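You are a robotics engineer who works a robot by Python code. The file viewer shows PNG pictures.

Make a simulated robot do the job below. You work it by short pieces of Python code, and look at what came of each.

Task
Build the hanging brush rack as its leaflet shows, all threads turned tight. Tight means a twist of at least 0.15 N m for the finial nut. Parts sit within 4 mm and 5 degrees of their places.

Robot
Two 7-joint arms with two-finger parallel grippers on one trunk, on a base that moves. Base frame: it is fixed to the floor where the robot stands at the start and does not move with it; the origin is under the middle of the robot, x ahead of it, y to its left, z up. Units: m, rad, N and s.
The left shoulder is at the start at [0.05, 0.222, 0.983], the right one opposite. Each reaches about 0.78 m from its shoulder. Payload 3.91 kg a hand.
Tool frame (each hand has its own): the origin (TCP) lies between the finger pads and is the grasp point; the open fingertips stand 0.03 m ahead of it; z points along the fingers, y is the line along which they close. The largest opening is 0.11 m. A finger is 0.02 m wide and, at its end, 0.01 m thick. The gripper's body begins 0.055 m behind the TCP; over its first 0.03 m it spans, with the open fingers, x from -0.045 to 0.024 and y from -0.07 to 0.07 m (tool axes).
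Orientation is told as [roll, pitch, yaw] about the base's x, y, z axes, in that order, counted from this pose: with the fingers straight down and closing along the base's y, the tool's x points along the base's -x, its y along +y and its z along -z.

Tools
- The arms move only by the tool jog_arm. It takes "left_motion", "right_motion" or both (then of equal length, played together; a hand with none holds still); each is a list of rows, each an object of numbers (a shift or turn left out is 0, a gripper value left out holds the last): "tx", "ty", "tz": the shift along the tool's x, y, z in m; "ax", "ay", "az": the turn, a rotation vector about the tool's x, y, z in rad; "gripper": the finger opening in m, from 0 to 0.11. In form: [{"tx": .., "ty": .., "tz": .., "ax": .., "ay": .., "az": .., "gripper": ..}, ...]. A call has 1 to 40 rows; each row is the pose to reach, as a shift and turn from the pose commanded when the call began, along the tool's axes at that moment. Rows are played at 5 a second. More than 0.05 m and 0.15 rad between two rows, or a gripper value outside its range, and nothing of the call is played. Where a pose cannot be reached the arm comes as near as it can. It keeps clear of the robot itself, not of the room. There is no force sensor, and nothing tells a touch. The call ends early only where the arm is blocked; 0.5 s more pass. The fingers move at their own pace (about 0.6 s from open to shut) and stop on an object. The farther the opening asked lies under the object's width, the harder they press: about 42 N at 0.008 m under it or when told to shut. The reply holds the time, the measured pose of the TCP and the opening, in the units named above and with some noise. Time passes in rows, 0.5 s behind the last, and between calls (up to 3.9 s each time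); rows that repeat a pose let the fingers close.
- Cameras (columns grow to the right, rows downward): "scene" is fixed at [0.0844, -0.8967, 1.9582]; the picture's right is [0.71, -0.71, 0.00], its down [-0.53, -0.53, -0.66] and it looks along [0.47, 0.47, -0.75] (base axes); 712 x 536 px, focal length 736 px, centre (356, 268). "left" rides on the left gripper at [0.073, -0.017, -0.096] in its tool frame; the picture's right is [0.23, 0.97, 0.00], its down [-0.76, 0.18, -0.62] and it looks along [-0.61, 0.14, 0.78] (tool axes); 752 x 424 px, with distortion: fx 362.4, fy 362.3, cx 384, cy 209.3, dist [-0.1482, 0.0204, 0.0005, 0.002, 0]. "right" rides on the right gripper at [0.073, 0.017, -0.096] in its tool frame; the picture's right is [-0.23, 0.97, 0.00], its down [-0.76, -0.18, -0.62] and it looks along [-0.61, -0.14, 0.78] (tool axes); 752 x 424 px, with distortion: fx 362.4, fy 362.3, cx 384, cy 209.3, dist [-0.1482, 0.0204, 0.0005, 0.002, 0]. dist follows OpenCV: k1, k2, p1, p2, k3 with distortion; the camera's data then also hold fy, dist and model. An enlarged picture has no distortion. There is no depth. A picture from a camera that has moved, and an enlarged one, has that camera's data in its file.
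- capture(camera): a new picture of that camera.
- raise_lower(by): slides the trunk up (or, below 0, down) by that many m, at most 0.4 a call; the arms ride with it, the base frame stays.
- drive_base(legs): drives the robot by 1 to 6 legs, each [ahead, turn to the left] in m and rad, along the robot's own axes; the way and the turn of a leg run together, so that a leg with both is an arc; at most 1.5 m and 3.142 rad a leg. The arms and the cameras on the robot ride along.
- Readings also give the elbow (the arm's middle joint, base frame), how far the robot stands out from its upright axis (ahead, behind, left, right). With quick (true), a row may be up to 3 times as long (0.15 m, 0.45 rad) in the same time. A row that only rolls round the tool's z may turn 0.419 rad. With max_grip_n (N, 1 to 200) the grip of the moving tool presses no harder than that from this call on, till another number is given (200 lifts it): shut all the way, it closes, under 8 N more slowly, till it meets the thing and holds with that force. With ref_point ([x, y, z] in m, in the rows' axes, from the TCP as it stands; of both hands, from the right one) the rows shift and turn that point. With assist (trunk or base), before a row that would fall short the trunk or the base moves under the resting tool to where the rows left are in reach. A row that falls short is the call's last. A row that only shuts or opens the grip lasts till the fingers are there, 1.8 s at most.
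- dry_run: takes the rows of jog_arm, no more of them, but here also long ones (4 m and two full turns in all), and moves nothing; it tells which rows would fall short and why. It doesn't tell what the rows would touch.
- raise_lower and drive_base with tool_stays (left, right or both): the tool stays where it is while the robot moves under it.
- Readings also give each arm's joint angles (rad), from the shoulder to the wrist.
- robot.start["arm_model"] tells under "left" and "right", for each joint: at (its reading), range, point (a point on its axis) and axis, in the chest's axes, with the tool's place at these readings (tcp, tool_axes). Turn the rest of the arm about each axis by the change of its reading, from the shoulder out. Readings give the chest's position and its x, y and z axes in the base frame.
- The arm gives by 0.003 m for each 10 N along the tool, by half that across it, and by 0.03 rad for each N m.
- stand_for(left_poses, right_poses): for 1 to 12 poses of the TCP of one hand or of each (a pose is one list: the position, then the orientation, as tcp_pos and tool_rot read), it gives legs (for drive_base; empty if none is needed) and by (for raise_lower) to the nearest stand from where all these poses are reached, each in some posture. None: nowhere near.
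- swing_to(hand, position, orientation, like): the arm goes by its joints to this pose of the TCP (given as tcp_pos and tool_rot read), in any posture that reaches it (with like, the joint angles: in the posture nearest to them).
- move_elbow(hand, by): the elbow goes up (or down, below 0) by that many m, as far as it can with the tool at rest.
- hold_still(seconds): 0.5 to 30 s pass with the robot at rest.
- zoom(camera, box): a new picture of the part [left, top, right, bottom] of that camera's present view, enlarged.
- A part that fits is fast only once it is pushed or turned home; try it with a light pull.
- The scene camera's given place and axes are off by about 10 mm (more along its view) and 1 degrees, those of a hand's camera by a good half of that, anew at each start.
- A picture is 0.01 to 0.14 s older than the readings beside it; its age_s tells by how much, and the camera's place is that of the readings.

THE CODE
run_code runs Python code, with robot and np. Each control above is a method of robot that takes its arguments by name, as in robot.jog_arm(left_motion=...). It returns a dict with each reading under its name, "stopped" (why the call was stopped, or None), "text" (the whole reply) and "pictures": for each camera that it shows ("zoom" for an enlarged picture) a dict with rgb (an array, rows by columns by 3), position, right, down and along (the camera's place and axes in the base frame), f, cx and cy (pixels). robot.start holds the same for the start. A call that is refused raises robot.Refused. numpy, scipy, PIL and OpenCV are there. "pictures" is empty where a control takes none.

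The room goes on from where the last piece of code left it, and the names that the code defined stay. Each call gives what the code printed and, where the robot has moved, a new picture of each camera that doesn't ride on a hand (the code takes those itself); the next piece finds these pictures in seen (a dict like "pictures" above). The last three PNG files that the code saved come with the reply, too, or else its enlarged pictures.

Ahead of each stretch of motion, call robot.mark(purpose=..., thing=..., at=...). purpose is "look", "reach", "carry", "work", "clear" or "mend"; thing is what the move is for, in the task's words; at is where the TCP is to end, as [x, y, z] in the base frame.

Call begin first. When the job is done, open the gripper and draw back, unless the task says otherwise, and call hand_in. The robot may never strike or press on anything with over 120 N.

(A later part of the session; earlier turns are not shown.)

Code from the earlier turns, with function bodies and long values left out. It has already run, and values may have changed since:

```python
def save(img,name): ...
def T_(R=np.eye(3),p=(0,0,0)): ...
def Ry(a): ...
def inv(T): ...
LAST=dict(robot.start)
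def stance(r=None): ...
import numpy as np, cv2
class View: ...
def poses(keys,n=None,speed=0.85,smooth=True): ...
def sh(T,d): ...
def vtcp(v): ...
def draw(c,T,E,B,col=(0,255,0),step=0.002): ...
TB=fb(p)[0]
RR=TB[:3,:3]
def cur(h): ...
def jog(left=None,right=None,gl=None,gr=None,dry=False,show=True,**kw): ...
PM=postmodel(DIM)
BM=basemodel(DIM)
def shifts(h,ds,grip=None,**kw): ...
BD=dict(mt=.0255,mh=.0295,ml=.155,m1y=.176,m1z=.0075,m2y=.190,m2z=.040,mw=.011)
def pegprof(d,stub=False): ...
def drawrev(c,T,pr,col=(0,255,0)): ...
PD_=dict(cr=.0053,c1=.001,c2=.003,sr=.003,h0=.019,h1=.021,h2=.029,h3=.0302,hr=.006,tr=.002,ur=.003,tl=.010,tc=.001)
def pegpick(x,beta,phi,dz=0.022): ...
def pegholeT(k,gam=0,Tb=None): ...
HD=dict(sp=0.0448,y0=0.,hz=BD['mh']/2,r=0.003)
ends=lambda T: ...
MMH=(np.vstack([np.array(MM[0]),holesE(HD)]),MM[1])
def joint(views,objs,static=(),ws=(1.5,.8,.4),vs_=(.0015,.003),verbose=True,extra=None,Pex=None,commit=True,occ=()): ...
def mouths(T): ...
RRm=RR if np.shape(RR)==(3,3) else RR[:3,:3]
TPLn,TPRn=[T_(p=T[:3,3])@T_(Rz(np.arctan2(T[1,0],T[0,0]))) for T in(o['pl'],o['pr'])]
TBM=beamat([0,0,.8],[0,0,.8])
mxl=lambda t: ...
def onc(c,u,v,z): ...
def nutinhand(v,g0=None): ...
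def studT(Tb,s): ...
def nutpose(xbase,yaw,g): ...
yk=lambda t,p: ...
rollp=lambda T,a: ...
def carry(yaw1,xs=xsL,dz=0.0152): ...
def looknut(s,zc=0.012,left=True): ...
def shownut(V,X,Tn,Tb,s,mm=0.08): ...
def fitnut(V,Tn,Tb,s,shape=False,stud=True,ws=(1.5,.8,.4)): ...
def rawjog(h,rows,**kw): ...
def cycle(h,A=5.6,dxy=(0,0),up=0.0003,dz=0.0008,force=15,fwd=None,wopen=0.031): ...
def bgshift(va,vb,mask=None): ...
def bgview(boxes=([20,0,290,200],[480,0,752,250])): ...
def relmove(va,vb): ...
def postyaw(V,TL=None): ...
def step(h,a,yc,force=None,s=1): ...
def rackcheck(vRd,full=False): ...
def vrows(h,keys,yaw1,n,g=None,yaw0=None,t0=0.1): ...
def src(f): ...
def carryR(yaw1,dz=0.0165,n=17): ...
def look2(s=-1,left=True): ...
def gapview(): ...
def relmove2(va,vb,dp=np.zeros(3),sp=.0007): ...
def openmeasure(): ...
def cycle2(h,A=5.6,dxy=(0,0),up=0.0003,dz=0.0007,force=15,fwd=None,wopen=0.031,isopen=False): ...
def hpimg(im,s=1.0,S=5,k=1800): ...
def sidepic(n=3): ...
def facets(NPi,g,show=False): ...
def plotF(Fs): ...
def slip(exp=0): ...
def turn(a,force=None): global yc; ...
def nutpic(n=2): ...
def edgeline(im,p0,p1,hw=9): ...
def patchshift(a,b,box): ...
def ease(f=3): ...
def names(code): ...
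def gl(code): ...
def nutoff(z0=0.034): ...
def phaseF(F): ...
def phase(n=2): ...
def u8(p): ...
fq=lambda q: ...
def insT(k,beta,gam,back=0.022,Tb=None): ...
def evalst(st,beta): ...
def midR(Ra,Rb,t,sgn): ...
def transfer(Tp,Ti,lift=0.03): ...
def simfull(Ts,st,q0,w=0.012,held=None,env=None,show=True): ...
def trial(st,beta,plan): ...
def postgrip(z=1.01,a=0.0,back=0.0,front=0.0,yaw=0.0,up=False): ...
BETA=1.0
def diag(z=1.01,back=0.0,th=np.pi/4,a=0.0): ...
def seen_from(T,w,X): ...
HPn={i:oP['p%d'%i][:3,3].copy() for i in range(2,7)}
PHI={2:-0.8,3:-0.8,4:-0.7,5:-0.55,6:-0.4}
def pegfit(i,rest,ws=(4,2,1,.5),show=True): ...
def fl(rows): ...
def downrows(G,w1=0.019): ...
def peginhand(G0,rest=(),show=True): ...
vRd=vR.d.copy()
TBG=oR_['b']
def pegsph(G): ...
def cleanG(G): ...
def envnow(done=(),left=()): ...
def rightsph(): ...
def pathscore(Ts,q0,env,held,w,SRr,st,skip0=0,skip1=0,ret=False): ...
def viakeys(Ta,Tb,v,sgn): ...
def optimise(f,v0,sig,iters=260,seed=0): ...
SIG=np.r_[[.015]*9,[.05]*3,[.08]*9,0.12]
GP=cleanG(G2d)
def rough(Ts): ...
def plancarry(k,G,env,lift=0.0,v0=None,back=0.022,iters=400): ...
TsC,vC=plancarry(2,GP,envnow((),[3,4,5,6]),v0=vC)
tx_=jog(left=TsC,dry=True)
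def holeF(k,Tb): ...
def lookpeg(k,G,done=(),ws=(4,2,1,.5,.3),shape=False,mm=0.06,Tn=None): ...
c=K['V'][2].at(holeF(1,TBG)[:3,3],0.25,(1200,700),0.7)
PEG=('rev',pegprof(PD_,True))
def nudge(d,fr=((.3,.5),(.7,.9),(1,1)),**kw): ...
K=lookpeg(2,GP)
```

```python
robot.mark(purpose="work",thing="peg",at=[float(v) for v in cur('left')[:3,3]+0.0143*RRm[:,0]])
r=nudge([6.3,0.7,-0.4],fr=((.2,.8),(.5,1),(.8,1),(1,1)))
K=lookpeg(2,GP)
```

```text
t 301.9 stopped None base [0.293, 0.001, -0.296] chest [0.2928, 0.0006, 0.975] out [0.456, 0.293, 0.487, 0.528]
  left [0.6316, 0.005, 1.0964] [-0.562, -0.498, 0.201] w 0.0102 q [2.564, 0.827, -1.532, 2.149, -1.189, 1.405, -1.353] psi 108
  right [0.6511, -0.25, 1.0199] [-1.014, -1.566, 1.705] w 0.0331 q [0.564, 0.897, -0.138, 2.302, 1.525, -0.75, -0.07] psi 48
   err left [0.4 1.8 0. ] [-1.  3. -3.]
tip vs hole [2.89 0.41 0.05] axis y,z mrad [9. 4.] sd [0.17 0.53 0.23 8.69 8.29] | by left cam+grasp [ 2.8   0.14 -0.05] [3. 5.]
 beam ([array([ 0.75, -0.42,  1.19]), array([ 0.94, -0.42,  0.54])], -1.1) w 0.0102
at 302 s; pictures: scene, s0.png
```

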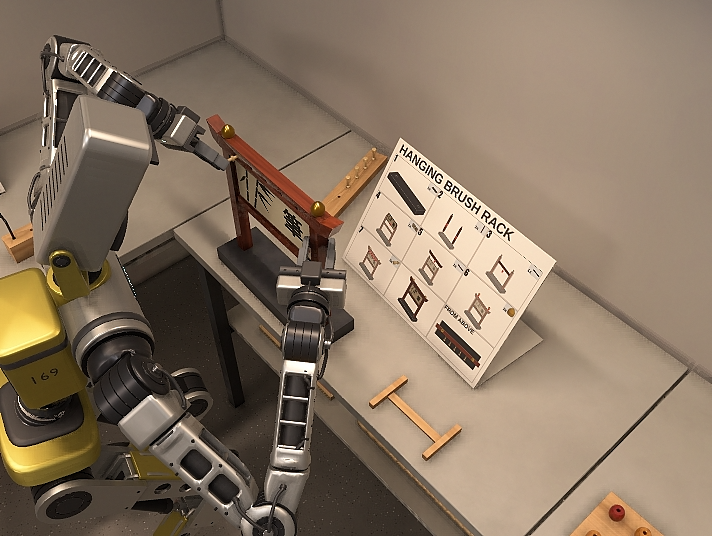

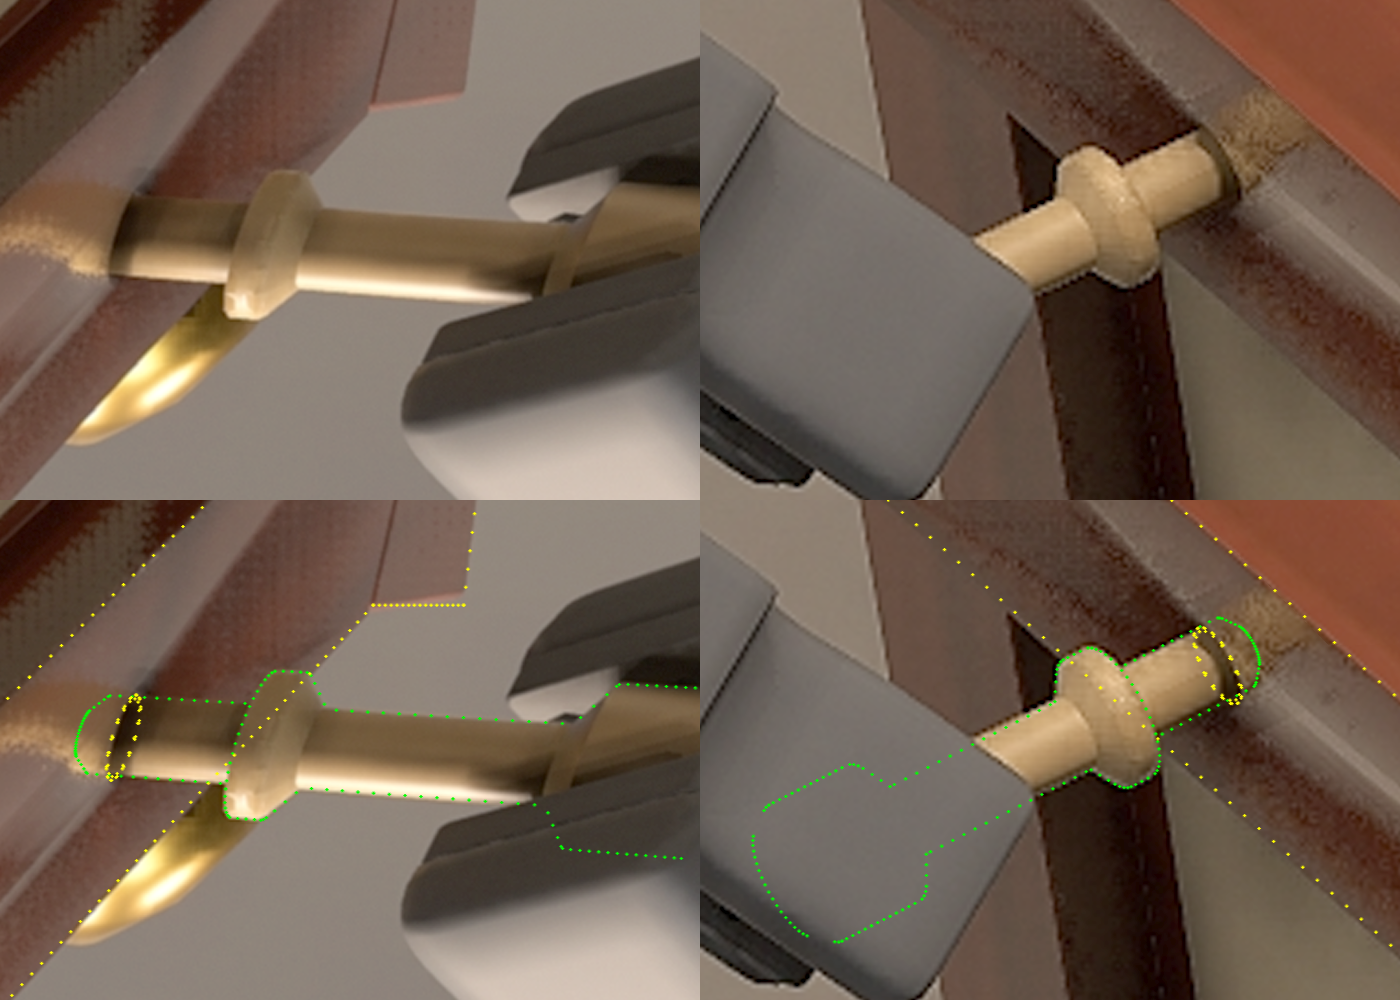

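```python
def basecheck(pr=True):
    Pb=(TB@np.array([[-.05,-.17,0,1],[.05,-.17,-.03,1],[-.05,.17,-.03,1],[.05,.17,0,1]]).T).T[:,:3]
    vS=View('scene').around(Pb,6)
    o=joint([vS],{'base':(TB,BM,([.002,.002,.0005],[.003,.01,.01]))},[(TPLn,PM),(TPRn,PM),(TBG,MMH)],ws=(4,2,1,.5),verbose=False);p=joint.p['base']
    if pr:print(' base shift mm',(p[:3]*1e3).round(2),'turn mrad',(p[3:]*1e3).round(1))
    return p
basecheck()
r=nudge([6,0,0],fr=((.3,1),(.65,1),(1,1)))
K=lookpeg(2,GP);_=basecheck()
```

```text
base shift mm [ 0.02  0.03 -0.04] turn mrad [-0.3  2.2 -0.3]
t 302.9 stopped None base [0.293, 0.001, -0.296] chest [0.2927, 0.0006, 0.975] out [0.456, 0.293, 0.487, 0.528]
  left [0.6362, 0.0041, 1.0971] [-0.559, -0.498, 0.197] w 0.0102 q [2.553, 0.827, -1.536, 2.138, -1.196, 1.403, -1.367] psi 107
  right [0.6516, -0.2504, 1.0211] [-0.432, -1.567, 1.121] w 0.0331 q [0.565, 0.897, -0.14, 2.3, 1.524, -0.75, -0.066] psi 48
   err left [-1.4 -0.3  0.7] [ 3.  1. -3.]
tip vs hole [6.3  0.37 0.02] axis y,z mrad [12.  3.] sd [ 0.19  0.54  0.24  9.83 10.01] | by left cam+grasp [5.94 0.25 0.03] [4. 5.]
 beam ([array([2.05, 0.06, 0.87]), array([ 1.8 ,  0.06, -0.  ])], -0.4) w 0.0102
 base shift mm [ 0.02  0.03 -0.04] turn mrad [-0.3  2.2 -0.3]
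at 303 s; pictures: scene, s0.png
```

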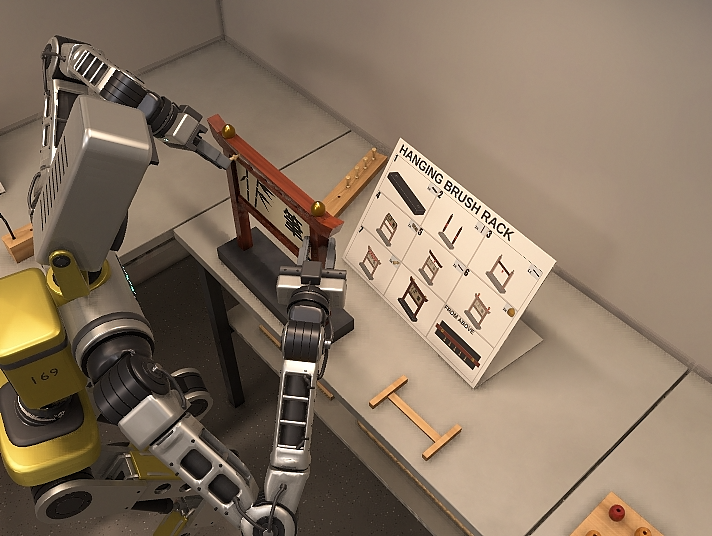

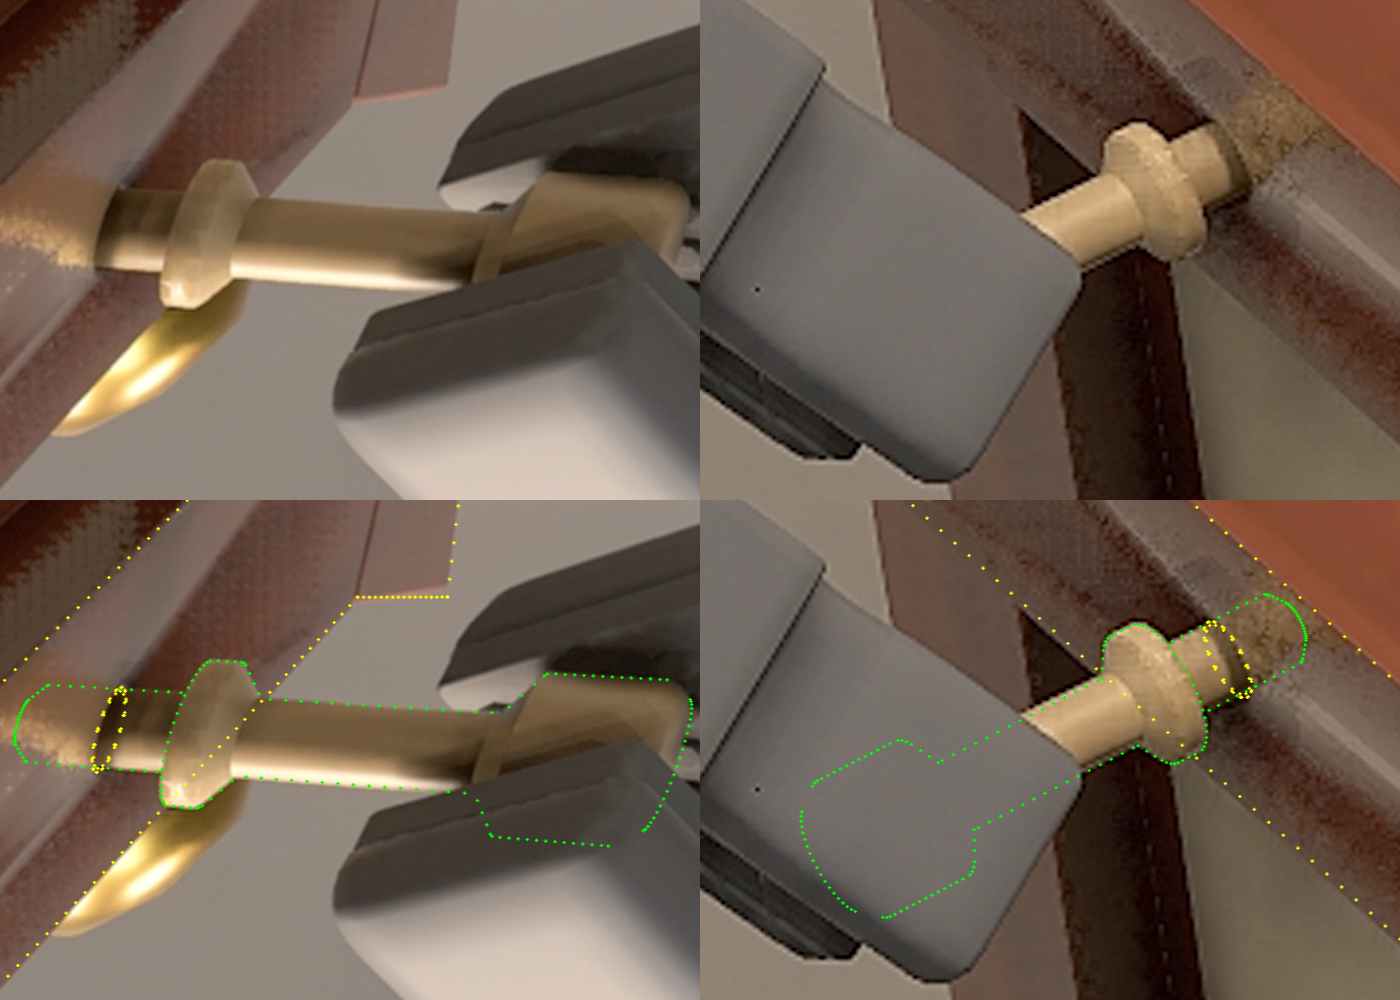

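```python
r=nudge([7,0,0],fr=((.3,1),(.65,1),(1,1)))
K=lookpeg(2,GP);_=basecheck()
```

```text
t 303.7 stopped None base [0.293, 0.001, -0.296] chest [0.2927, 0.0007, 0.975] out [0.457, 0.293, 0.487, 0.527]
  left [0.643, 0.0025, 1.0973] [-0.558, -0.496, 0.197] w 0.0102 q [2.541, 0.827, -1.541, 2.122, -1.206, 1.401, -1.382] psi 106
  right [0.6521, -0.2504, 1.0211] [0.084, -1.568, 0.608] w 0.0331 q [0.569, 0.895, -0.141, 2.299, 1.522, -0.752, -0.065] psi 47
   err left [-0.2 -0.9  0.2] [0. 2. 0.]
tip vs hole [ 7.97  1.15 -0.04] axis y,z mrad [7. 3.] sd [ 0.23  0.55  0.27 14.93 11.64] | by left cam+grasp [10.82  0.41  0.14] [8. 6.]
 beam ([array([3.38, 0.02, 0.98]), array([2.64, 0.03, 0.04])], -0.6) w 0.0102
 base shift mm [ 0.02  0.03 -0.04] turn mrad [-0.3  2.2 -0.3]
at 304 s; pictures: scene, s0.png
```

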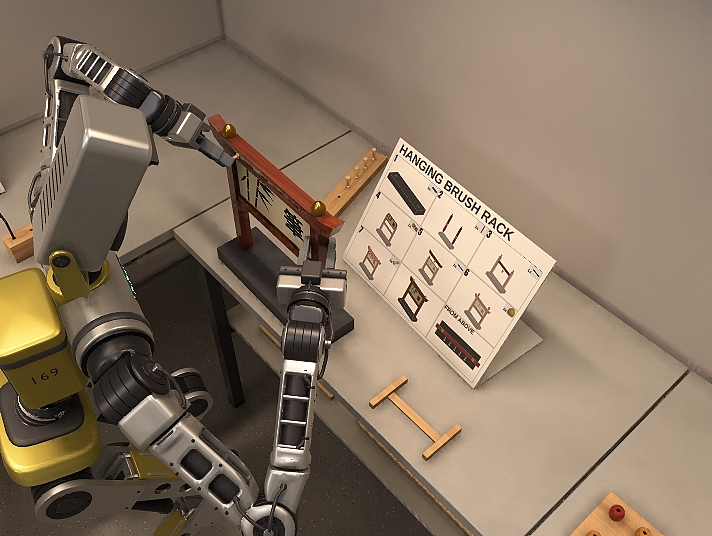

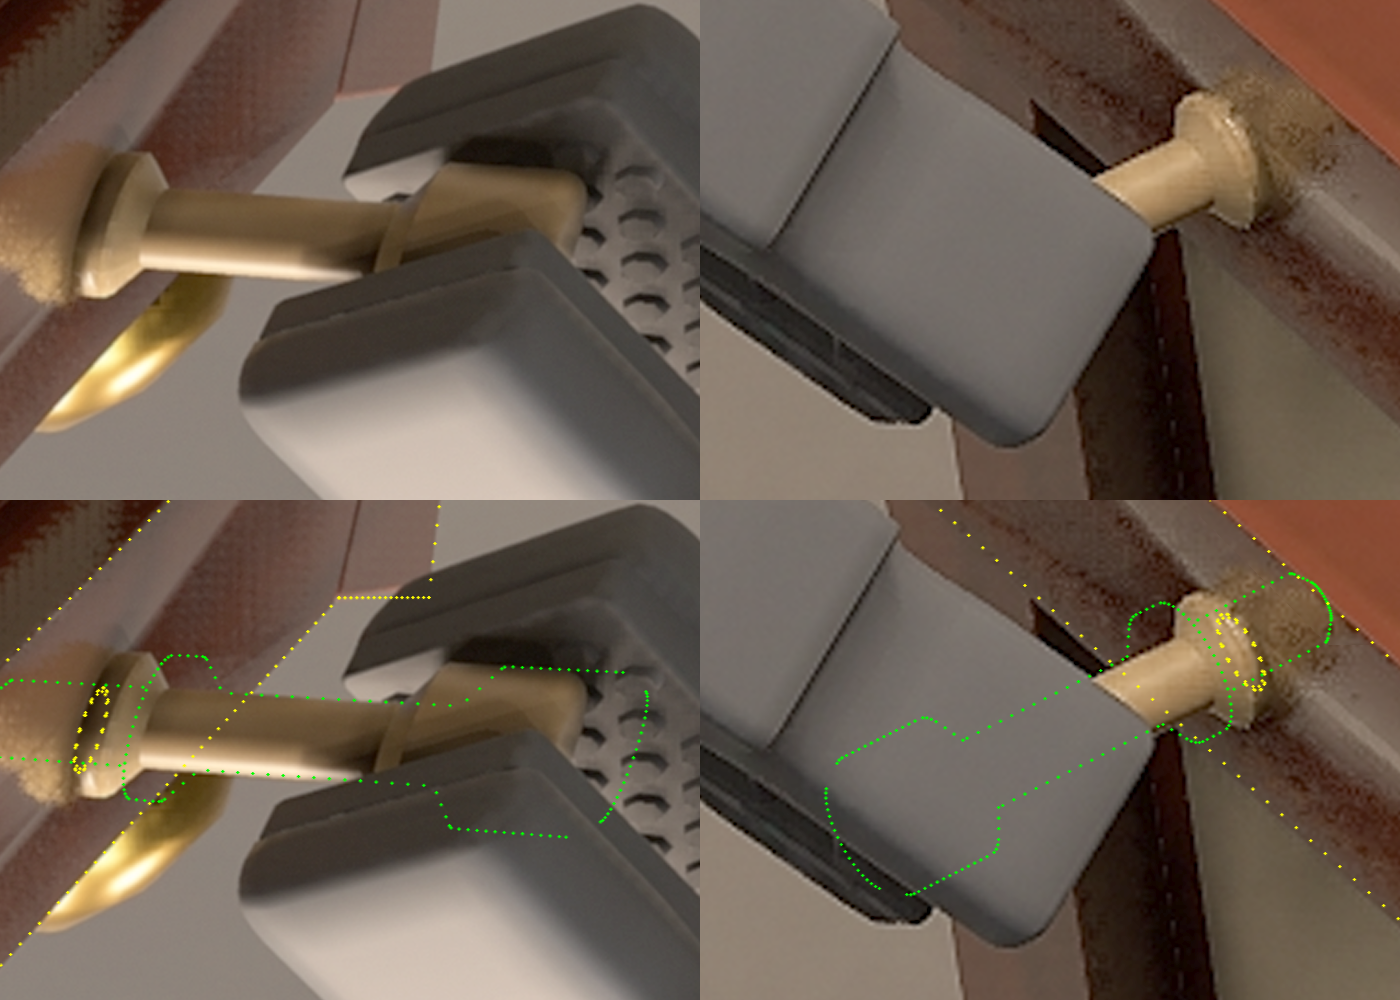

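```python
def lookpeg(k,G,ws=(2,1,.5,.3),mm=0.06,Tn=None,left=True,depth=None,show=True):
    X=holeF(k,TBG)[:3,3];box_=np.array([X+RRm@[-.06,0,0],X+RRm@[0.01,0,0],X+[0,0,.02],X-[0,0,.02],X+RRm@[0,.03,0],X-RRm@[0,.03,0]])
    vS=View('scene').around(box_,6,10).around(ends(TBM),6,10)
    vR=View('right').cover([300,0,680,260],3).around(box_,6,10);vR.d=vRd.copy();V=[vR,vS]
    Tb=joint(V,{'b':(TBG,MMH,([.003,.001,.0007],[.002,.004,.006]))},[],ws=(4,2,1,.5),vs_=(.001,.003),verbose=False)['b']
    if left:
        vL=View('left').cover([0,0,752,290],2).cover([340,110,460,210],6);V.append(vL)
        joint([vL],{'b':(Tb,MMH,(.0002,.001))},[],ws=(6,3,1.5,.7),vs_=(.003,.008),verbose=False)
    Tn=(vtcp(vL)@G if depth is None else holeF(k,Tb)@T_(Ry(-np.pi/2),[depth-PD_['tl'],0,0])) if Tn is None else Tn
    objs={'b':(Tb,MMH,(.001,[.002,.004,.004])),'n':(Tn,PEG,(.0015,[.02,.02,1e-4]))}
    o=joint(V,objs,[],ws=ws,verbose=False,vs_=(.001,.003))
    H=holeF(k,o['b']);D=inv(H)@o['n'];tip=(D@[0,0,-PD_['tl'],1])[:3];ax=-D[:3,2];tip2=tip
    print('tip vs hole',(tip*1e3).round(2),'axis y,z mrad',(ax[1:]*1e3).round(0),'sd',(joint.sd['n'][:3]*1e3).round(2),end='')
    if left:D2=inv(H)@vtcp(vL)@G;tip2=(D2@[0,0,-PD_['tl'],1])[:3];print(' | by left cam+grasp',(tip2*1e3).round(2),(-D2[1:3,2]*1e3).round(0),end='')
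    print('\n beam',mouths(o['b']),'w',LAST['left_width'])
    if show:
        cs=[vR.at(X+RRm@[-.015,0,0],mm*1.3,(700,500),0.7),vS.at(X+RRm@[-.015,0,0],mm*1.3,(700,500),0.7)];raw=[c.im.copy() for c in cs]
        for c in cs:drawrev(c,o['n'],PEG[1]);draw(c,o['b'],*MMH,(255,255,0))
        save(np.vstack([np.hstack(raw),np.hstack([c.im for c in cs])]),'s0.png')
    return dict(o=o,V=V,tip=tip,tip2=tip2,ax=ax)
K=lookpeg(2,GP,show=False)
r=nudge([2.2,0,0],fr=((.5,1),(1,1)))
K=lookpeg(2,GP);_=basecheck()
```

```text
tip vs hole [11.58  0.51 -0.24] axis y,z mrad [10.  1.] sd [0.18 0.5  0.23] | by left cam+grasp [11.39  0.18 -0.02] [5. 5.]
 beam ([array([3.64, 0.5 , 0.7 ]), array([ 2.94,  0.51, -0.54])], -0.4) w 0.0102
t 304.4 stopped None base [0.293, 0.001, -0.296] chest [0.2926, 0.0007, 0.975] out [0.457, 0.293, 0.487, 0.527]
  left [0.6434, 0.0028, 1.0967] [-0.558, -0.494, 0.195] w 0.0102 q [2.536, 0.827, -1.541, 2.119, -1.206, 1.401, -1.389] psi 106
  right [0.6523, -0.2496, 1.0212] [0.451, -1.568, 0.238] w 0.0331 q [0.571, 0.895, -0.143, 2.297, 1.52, -0.752, -0.063] psi 47
   err left [-1.8  0.5 -0.6] [-0.  2. -2.]
tip vs hole [11.95  0.28 -0.41] axis y,z mrad [-2.  3.] sd [0.18 0.51 0.24] | by left cam+grasp [11.9  -0.   -0.21] [3. 5.]
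 beam ([array([ 4.11, -0.16,  1.7 ]), array([ 3.16, -0.15,  0.2 ])], -0.6) w 0.0102
 base shift mm [ 0.02  0.03 -0.03] turn mrad [-0.3  2.1 -0.3]
at 304 s; pictures: scene, s0.png
```

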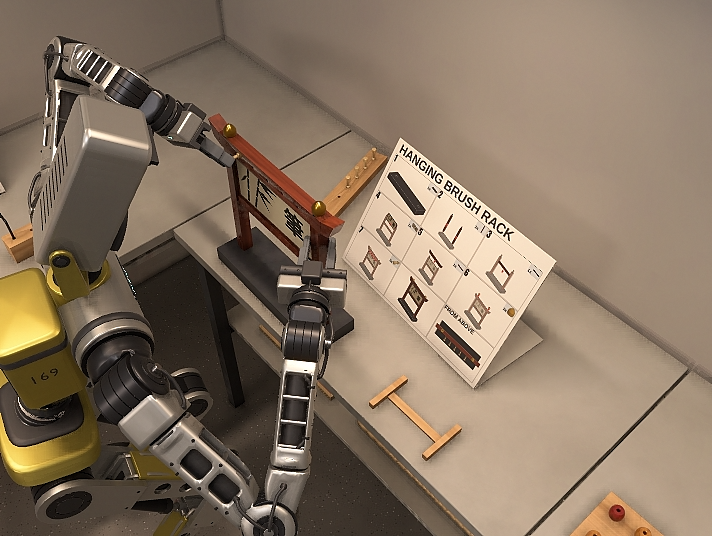

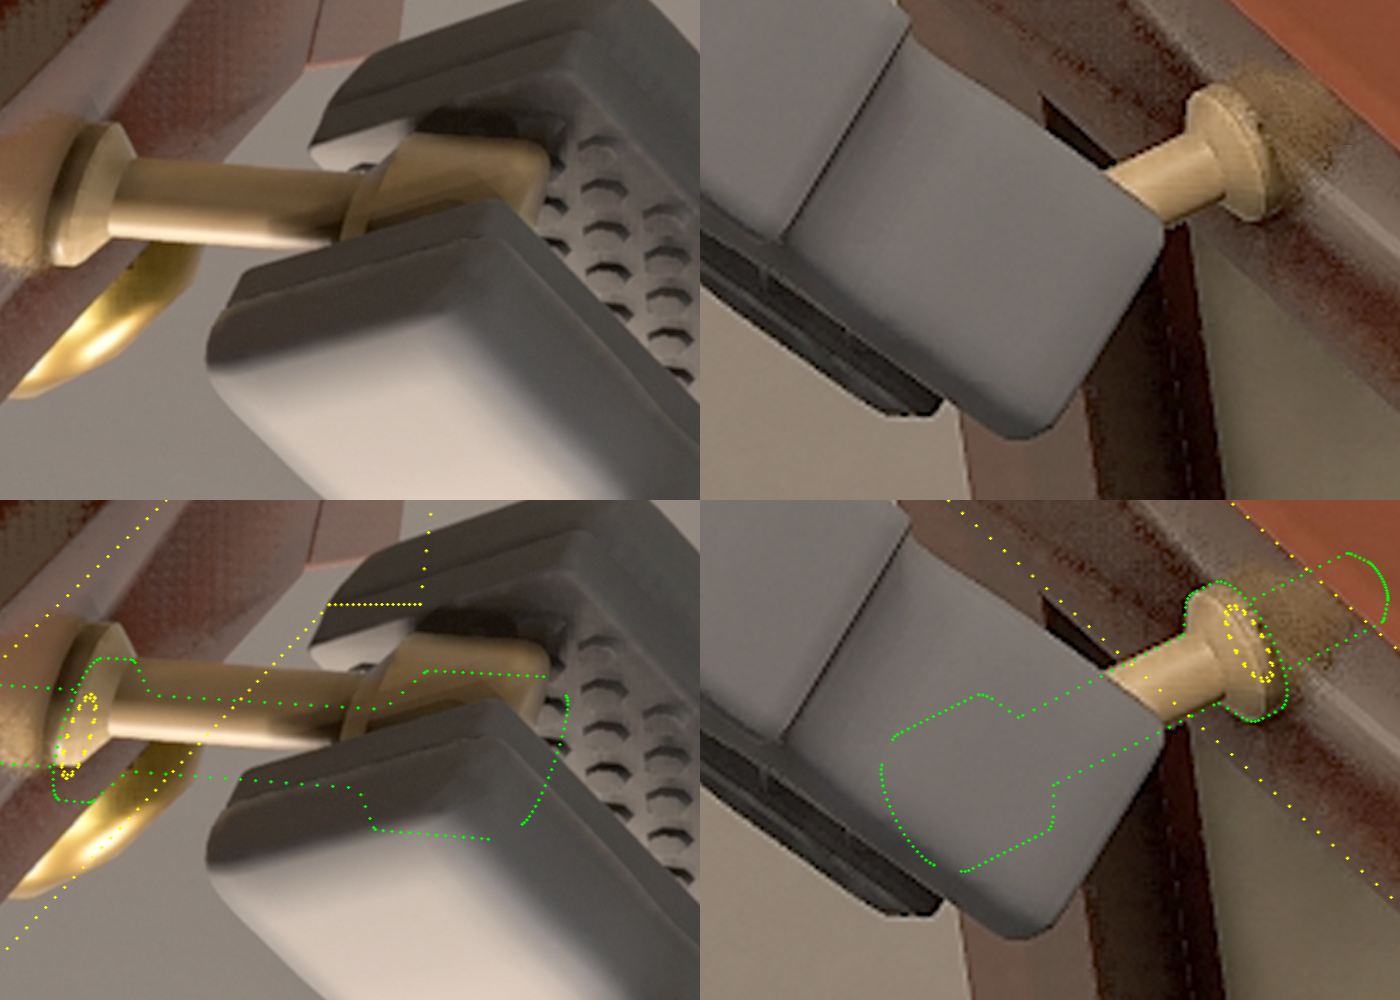

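```python
r=nudge([-7.5,0,0],fr=((.35,1),(.75,1),(1,1)))
def refitR():
    global vRd
    vR=View('right').cover([300,0,680,260],3);vR.d=vRd.copy();vS=View('scene').around(ends(TBM),6,10)
    Tb=joint([vS],{'b':(TBG,MMH,([.003,.0007,.0004],[.001,.003,.006]))},[],ws=(4,2,1,.5),verbose=False)['b']
    joint([vR],{'b':(Tb,MMH,(.0003,.001))},[],ws=(8,4,2,1,.5),vs_=(.001,.008),verbose=False);vRd=vR.d.copy();print('vRd',(vRd*1e3).round(1))
refitR()
K=lookpeg(2,GP);_=basecheck()
```

```text
t 305.3 stopped None base [0.2931, 0.001, -0.296] chest [0.2929, 0.0005, 0.9749] out [0.456, 0.293, 0.487, 0.527]
  left [0.6403, 0.0025, 1.0966] [-0.56, -0.501, 0.202] w 0.0102 q [2.545, 0.827, -1.536, 2.133, -1.208, 1.405, -1.368] psi 107
  right [0.6511, -0.2509, 1.0201] [-1.928, -1.565, 2.623] w 0.0331 q [0.56, 0.895, -0.134, 2.302, 1.531, -0.747, -0.077] psi 47
   err left [ 4.4 -1.  -0.1] [-0. -7.  6.]
vRd [ 0.1 -1.4 -0.7 -4.3 -3.3  1.2]
tip vs hole [11.72  0.4  -0.14] axis y,z mrad [8. 1.] sd [0.18 0.5  0.23] | by left cam+grasp [11.51  0.2  -0.01] [7. 4.]
 beam ([array([ 1.14, -0.09,  1.15]), array([ 0.98, -0.09,  0.15])], -2.3) w 0.0102
 base shift mm [ 0.02  0.03 -0.03] turn mrad [-0.3  2.1 -0.3]
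at 305 s; pictures: scene, s0.png
```

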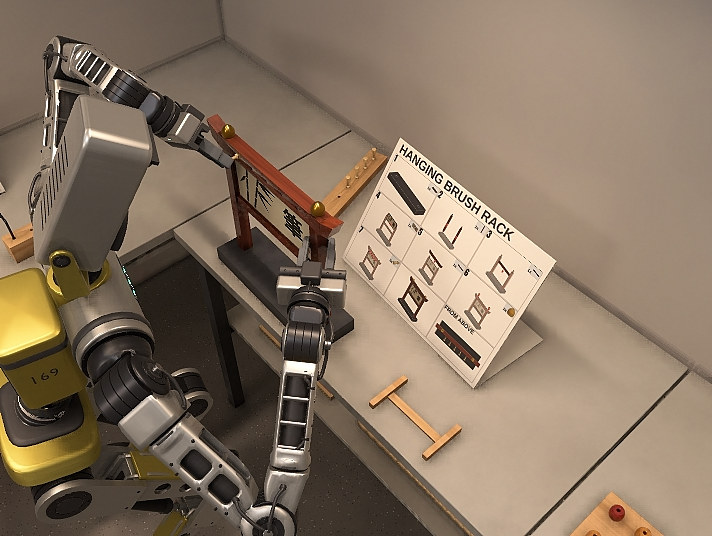

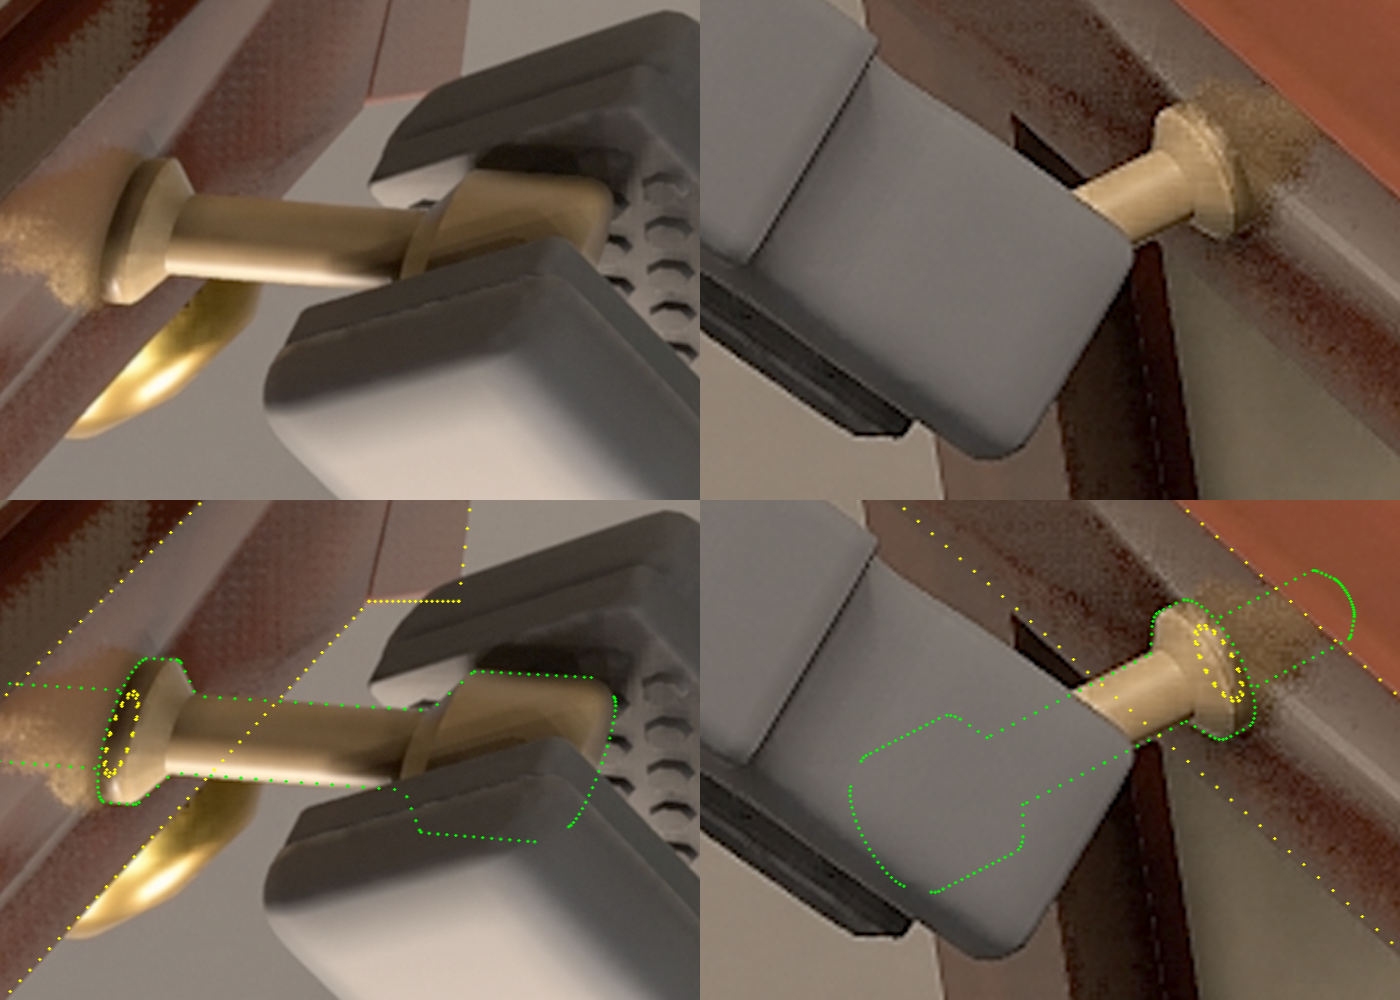

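```python
r=nudge([-3.5,0,0],fr=((.5,1),(1,1)))
refitR();K=lookpeg(2,GP)
```

```text
t 306.1 stopped None base [0.293, 0.001, -0.296] chest [0.2929, 0.0005, 0.975] out [0.455, 0.293, 0.487, 0.528]
  left [0.6372, 0.0035, 1.0969] [-0.563, -0.503, 0.207] w 0.0102 q [2.548, 0.826, -1.532, 2.14, -1.208, 1.407, -1.36] psi 107
  right [0.6496, -0.2506, 1.0209] [-1.661, -1.563, 2.358] w 0.0331 q [0.557, 0.897, -0.131, 2.302, 1.538, -0.749, -0.084] psi 47
   err left [0.4 0.7 0.3] [-2. -2.  4.]
vRd [ 0.3 -1.3 -0.8 -1.4 -3.9  0.8]
tip vs hole [11.77  0.43 -0.23] axis y,z mrad [4. 1.] sd [0.17 0.5  0.23] | by left cam+grasp [11.67  0.08 -0.14] [3. 2.]
 beam ([array([-1.45,  0.  ,  1.  ]), array([-0.17,  0.01,  0.08])], -4.9) w 0.0102
at 306 s; pictures: scene, s0.png
```

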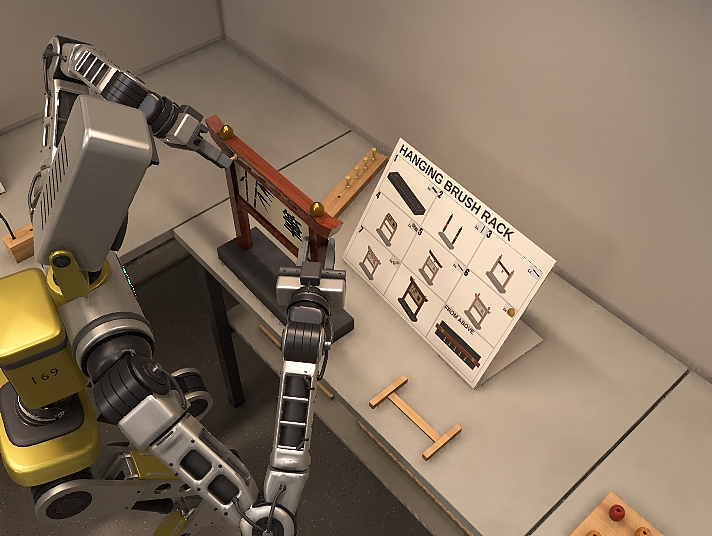

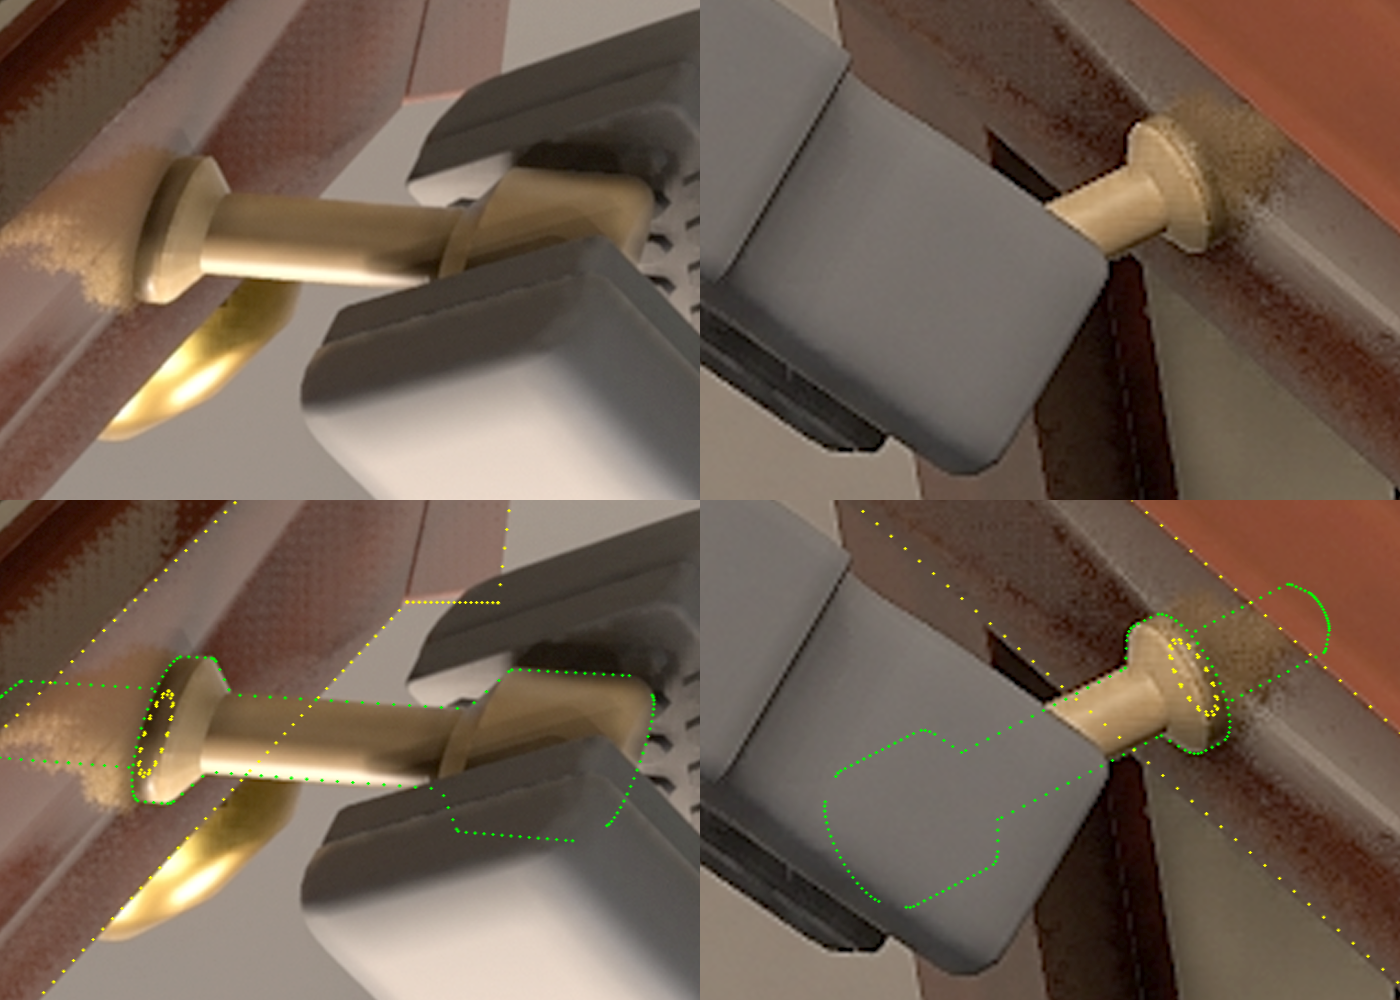

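```python
def hoverT(i,phi):
    Tp=pegpick(HPn[i],BETA,phi);return sh(Tp,-0.016*Tp[:3,2]+[0,0,0.020])
def planback(i,env,v0=None,iters=400):
    L_=cur('left');q0=LAST['left_joint angles'];st=stance();SRr=rightsph();Ta=sh(L_,-0.022*L_[:3,2]-0.004*RRm[:,0])
    def build(v):
        Th=hoverT(i,np.clip(v[-1],-0.95,-0.25));return poses([L_,Ta]+viakeys(Ta,Th,v,-1)+[Th],speed=0.95)
    a=HPn[i];b=L_[:3,3]
    if v0 is None:v0=np.r_[0.68,a[1]*.1+b[1]*.9,1.185,0.78,a[1]*.5+b[1]*.5,1.15,a[0]*.7+.21,a[1]*.9+b[1]*.1+.01,1.0,0.14,0.4,0.78,np.zeros(9),PHI[i]]
    def f(v):Ts=build(v);return pathscore(Ts,q0,env,None,0.028,SRr,st,4,2)-rough(Ts)
    v,sb=optimise(f,v0,SIG*np.r_[np.ones(21),0.5],iters);v[-1]=np.clip(v[-1],-0.95,-0.25)
    Ts=build(v);print('score %.2f phi %.2f'%(sb,v[-1]));pathscore(Ts,q0,env,None,0.028,SRr,st,4,2,True);return Ts,v
TsB,vB=planback(3,envnow([2],[3,4,5,6]))
print(np.array([T[:3,3] for T in TsB]).round(3).tolist())
tx_=jog(left=TsB,dry=True);print(tx_[:200])
```

```text
score 0.26 phi -0.77
n 22 margin 0.36 dq 0.14 room (0.03, 'nL', 27) peg 9.000 body 0.069 right 0.201 q6 0.40 end [ 1.72  0.91 -1.87  1.5  -1.65  0.4   0.21] psi 101
[[0.629, 0.008, 1.103], [0.623, 0.014, 1.119], [0.638, 0.013, 1.143], [0.665, 0.013, 1.168], [0.698, 0.013, 1.186], [0.723, 0.014, 1.184], [0.741, 0.015, 1.179], [0.756, 0.017, 1.172], [0.771, 0.018, 1.163], [0.786, 0.02, 1.153], [0.805, 0.021, 1.139], [0.825, 0.022, 1.118], [0.843, 0.022, 1.091], [0.86, 0.023, 1.06], [0.877, 0.023, 1.028], [0.895, 0.024, 0.992], [0.915, 0.025, 0.956], [0.935, 0.029, 0.92], [0.95, 0.033, 0.892], [0.961, 0.038, 0.87], [0.969, 0.041, 0.855], [0.974, 0.042, 0.846]]
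every row is in reach
at 306 s; pictures: scene
```

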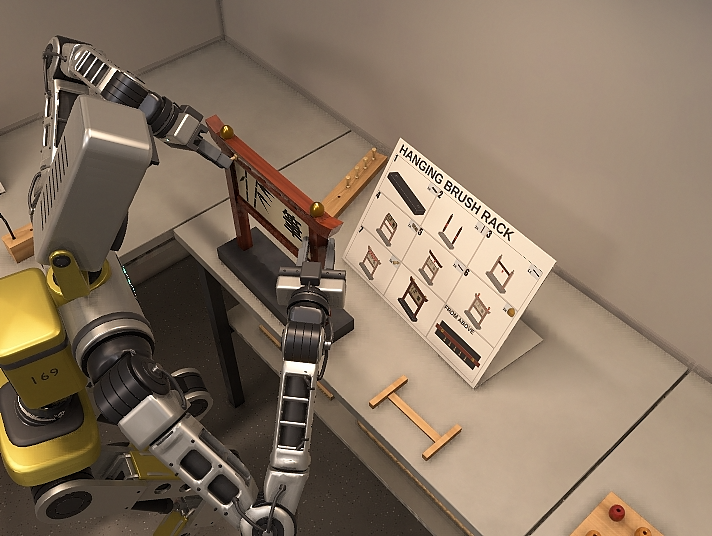

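```python
def goback(i,Ts,env):
    rec=pathscore(Ts,LAST['left_joint angles'],env,None,0.028,rightsph(),stance(),4,2,True);print([r_[7][:2] for r_ in rec[:5]])
    robot.mark(purpose="clear",thing="peg",at=[float(v) for v in Ts[1][:3,3]])
    r=rawjog('left',[dict(gripper=0.024)])
    robot.mark(purpose="reach",thing="peg",at=[float(v) for v in HPn[i]+[-0.013,0.013,0.037]])
    r=jog(left=Ts,gl=0.028)
goback(3,TsB,envnow([2],[3,4,5,6]))
vL,G3=pegfit(3,[4,5,6])
refitR();sv=lookpeg(2,GP,left=False,depth=0.0118,show=False)
```

```text
n 22 margin 0.36 dq 0.14 room (0.03, 'nL', 27) peg 9.000 body 0.069 right 0.201 q6 0.40 end [ 1.72  0.91 -1.87  1.5  -1.65  0.4   0.21] psi 101
[(0.005, 'in2'), (0.018, 'in2'), (0.022, 'nL'), (0.016, 'nL'), (0.032, 'nL')]
t 306.7 stopped None base [0.293, 0.001, -0.296] chest [0.2928, 0.0006, 0.975] out [0.456, 0.293, 0.487, 0.528]
  left [0.6354, 0.0031, 1.0972] [-0.563, -0.505, 0.207] w 0.0244 q [2.552, 0.824, -1.531, 2.142, -1.206, 1.407, -1.354] psi 108
  right [0.6505, -0.2508, 1.0213] [-1.023, -1.568, 1.716] w 0.0331 q [0.562, 0.897, -0.136, 2.302, 1.532, -0.75, -0.075] psi 47
t 311.6 stopped None base [0.293, 0.001, -0.296] chest [0.2925, 0.0018, 0.9746] out [0.679, 0.293, 0.511, 0.528]
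  left [0.974, 0.0424, 0.8441] [0.006, 1.0, 2.375] w 0.0283 q [1.801, 0.885, -2.007, 1.482, -1.557, 0.335, 0.188] psi 107
  right [0.6504, -0.2508, 1.0213] [-0.909, -1.567, 1.602] w 0.0331 q [0.567, 0.899, -0.136, 2.302, 1.529, -0.752, -0.07] psi 48
   err left [ 0.4 -0.1 -1.8] [-2.  2.  2.]
true-reading [0.1 0.8 0.6] [-1.5  1.6 -1.7] sd [0.6 0.8 0.6 4.2 3.2 2.5]
head in tool [-15.64   0.54  48.28] axis [ 0.841  0.005 -0.54 ]
vRd [ 0.1 -1.2 -0.8 -2.1 -5.3  2.7]
tip vs hole [11.75  0.25 -0.18] axis y,z mrad [ -3. -12.] sd [0.37 0.41 0.22]
 beam ([array([-0.05, -0.22,  1.03]), array([ 0.61, -0.22,  0.26])], -2.0) w 0.0283
at 312 s; pictures: scene, s0.png
```

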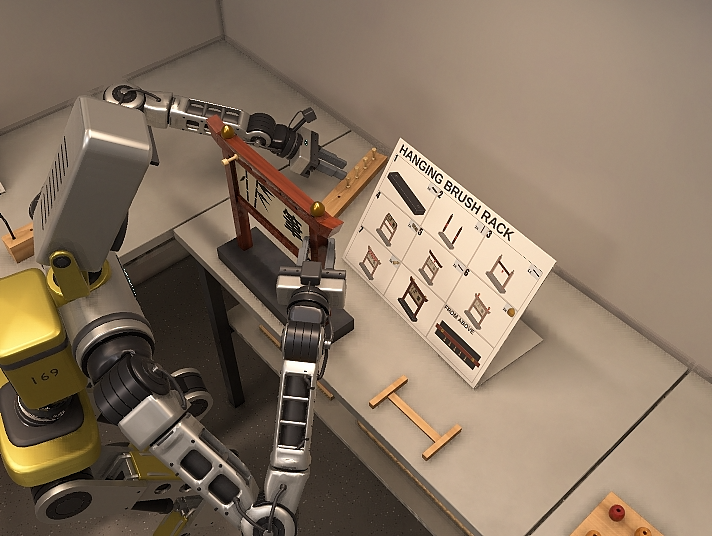

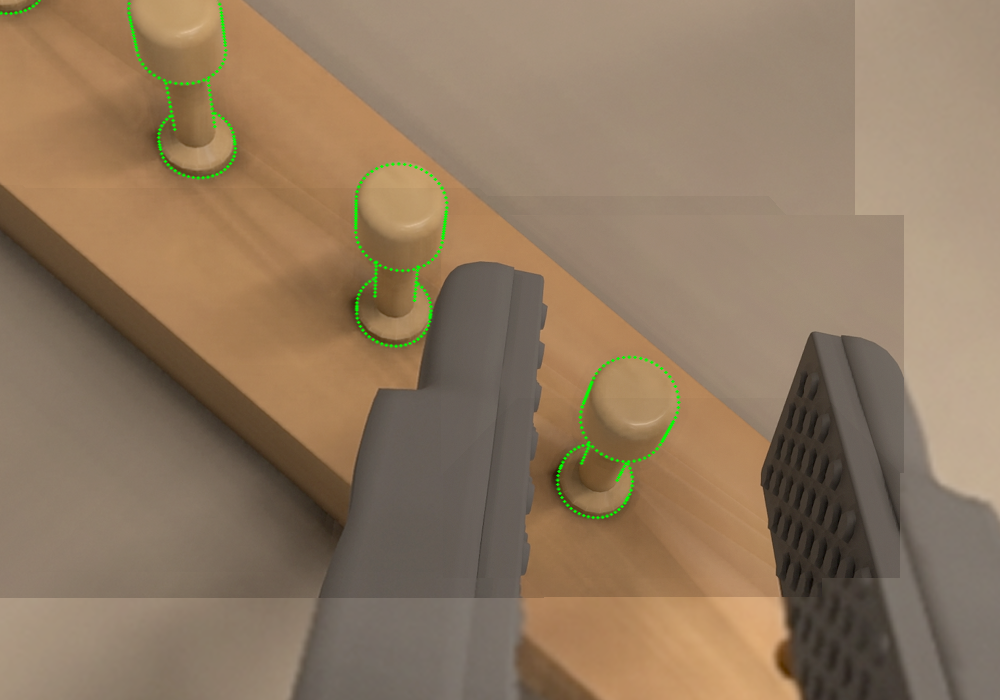

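```python
def grab(i,G,rest):
    rows=downrows(G,0.018);e=dict(rows[-1]);rows+=[{**e,'gripper':w} for w in(.0145,.012,0.0)]
    r=rawjog('left',rows,max_grip_n=40)
    d=(G@[0,0,.0255,1])[:3]-[0,0,0.0228];G0=T_(p=-d)@G
    vL,Gc=peginhand(G0,rest);return cleanG(Gc)
GP=grab(3,G3,[4,5])
TsC,vC=plancarry(1,GP,envnow([2],[4,5,6]),lift=0.03,v0=vC+np.r_[0.02,0,0,0,-0.02,0,0,-0.04,0,np.zeros(12),-0.1])
print(np.array([T[:3,3] for T in TsC]).round(3).tolist())
tx_=jog(left=TsC,dry=True);print(tx_[:200])
```

```text
t 313.4 stopped None base [0.293, 0.001, -0.296] chest [0.2925, 0.0018, 0.9746] out [0.687, 0.293, 0.499, 0.528]
  left [0.9852, 0.0324, 0.8162] [0.009, 0.997, 2.373] w 0.0102 q [1.728, 0.827, -2.002, 1.407, -1.553, 0.284, 0.171] psi 108
  right [0.6504, -0.2508, 1.0213] [-0.894, -1.569, 1.583] w 0.0331 q [0.567, 0.899, -0.136, 2.302, 1.529, -0.752, -0.068] psi 48
head in tool [-0.44  0.4  22.44] axis [ 0.84   0.007 -0.542] sd [0.4 0.5 0.6 9.6 9.6 0.1]
score 0.16 gam 0.51
n 24 margin 0.40 dq 0.14 room (0.03, 'beam', 33) peg 0.038 body 0.057 right 0.158 q6 0.30 end [ 2.53  0.67 -1.48  2.11 -1.24  1.38 -1.21] psi 117
[[0.985, 0.032, 0.827], [0.985, 0.032, 0.846], [0.981, 0.032, 0.873], [0.968, 0.03, 0.905], [0.946, 0.026, 0.941], [0.918, 0.021, 0.978], [0.892, 0.016, 1.012], [0.873, 0.013, 1.041], [0.859, 0.01, 1.064], [0.846, 0.007, 1.084], [0.833, 0.004, 1.101], [0.818, 0.001, 1.116], [0.801, -0.003, 1.126], [0.786, -0.007, 1.134], [0.773, -0.011, 1.141], [0.76, -0.015, 1.146], [0.746, -0.02, 1.151], [0.728, -0.024, 1.155], [0.703, -0.03, 1.158], [0.664, -0.035, 1.154], [0.632, -0.038, 1.141], [0.611, -0.04, 1.124], [0.61, -0.041, 1.106], [0.614, -0.041, 1.096]]
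every row is in reach
at 313 s; pictures: scene, s0.png
```

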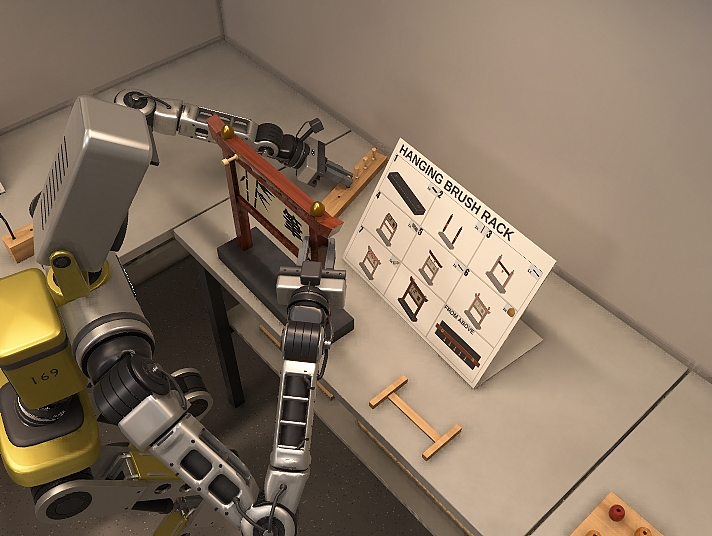

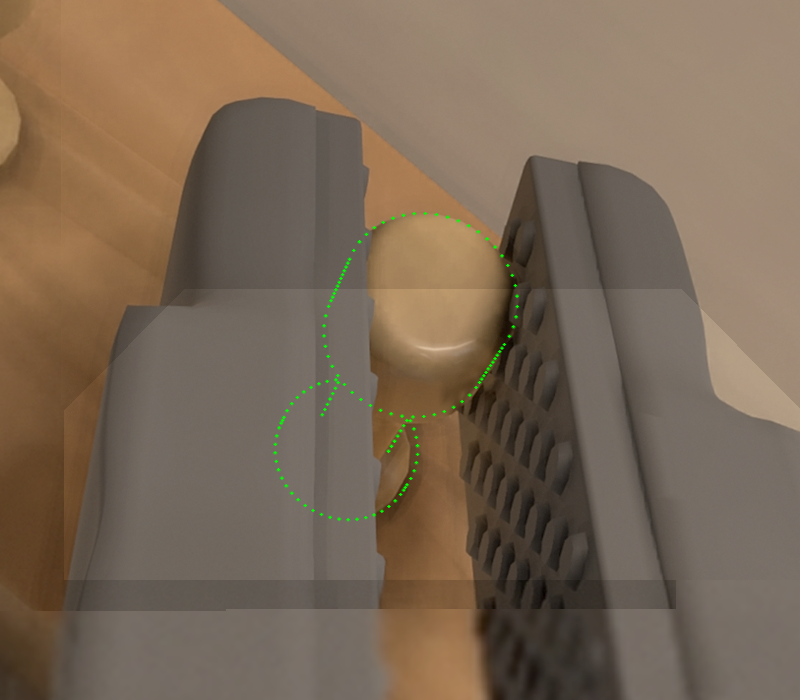

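```python
def gocarry(k,Ts,G,bias=(0.002,0.0007,0.002)):
    L_=cur('left');Ts=[sh(L_,[0,0,0.003])]+[sh(T,np.array(bias)*max(0,1-(len(Ts)-1-j)/3)) for j,T in enumerate(Ts)]
    robot.mark(purpose="carry",thing="peg",at=[float(v) for v in Ts[-1][:3,3]+0.02*RRm[:,0]])
    r=jog(left=Ts);refitR();return lookpeg(k,G)
K=gocarry(1,TsC,GP)
```

```text
t 318.9 stopped None base [0.293, 0.001, -0.296] chest [0.2919, 0.0005, 0.9744] out [0.455, 0.293, 0.449, 0.528]
  left [0.6134, -0.0416, 1.0975] [-0.582, -0.496, 0.213] w 0.0102 q [2.557, 0.665, -1.511, 2.107, -1.222, 1.365, -1.218] psi 118
  right [0.6504, -0.2508, 1.0212] [-1.428, -1.568, 2.118] w 0.0331 q [0.562, 0.897, -0.134, 2.302, 1.529, -0.749, -0.072] psi 47
   err left [-2.7 -1.5 -0.1] [ 2. -0.  1.]
vRd [-1.1 -0.6 -0.6  0.5 -5.1  5.1]
tip vs hole [-12.25  -1.15   4.07] axis y,z mrad [-8. 10.] sd [0.14 0.46 0.21] | by left cam+grasp [-10.52  -1.3    2.04] [ 2. -1.]
 beam ([array([0.06, 0.06, 0.81]), array([ 0.89,  0.06, -0.06])], -2.8) w 0.0102
at 319 s; pictures: scene, s0.png
```

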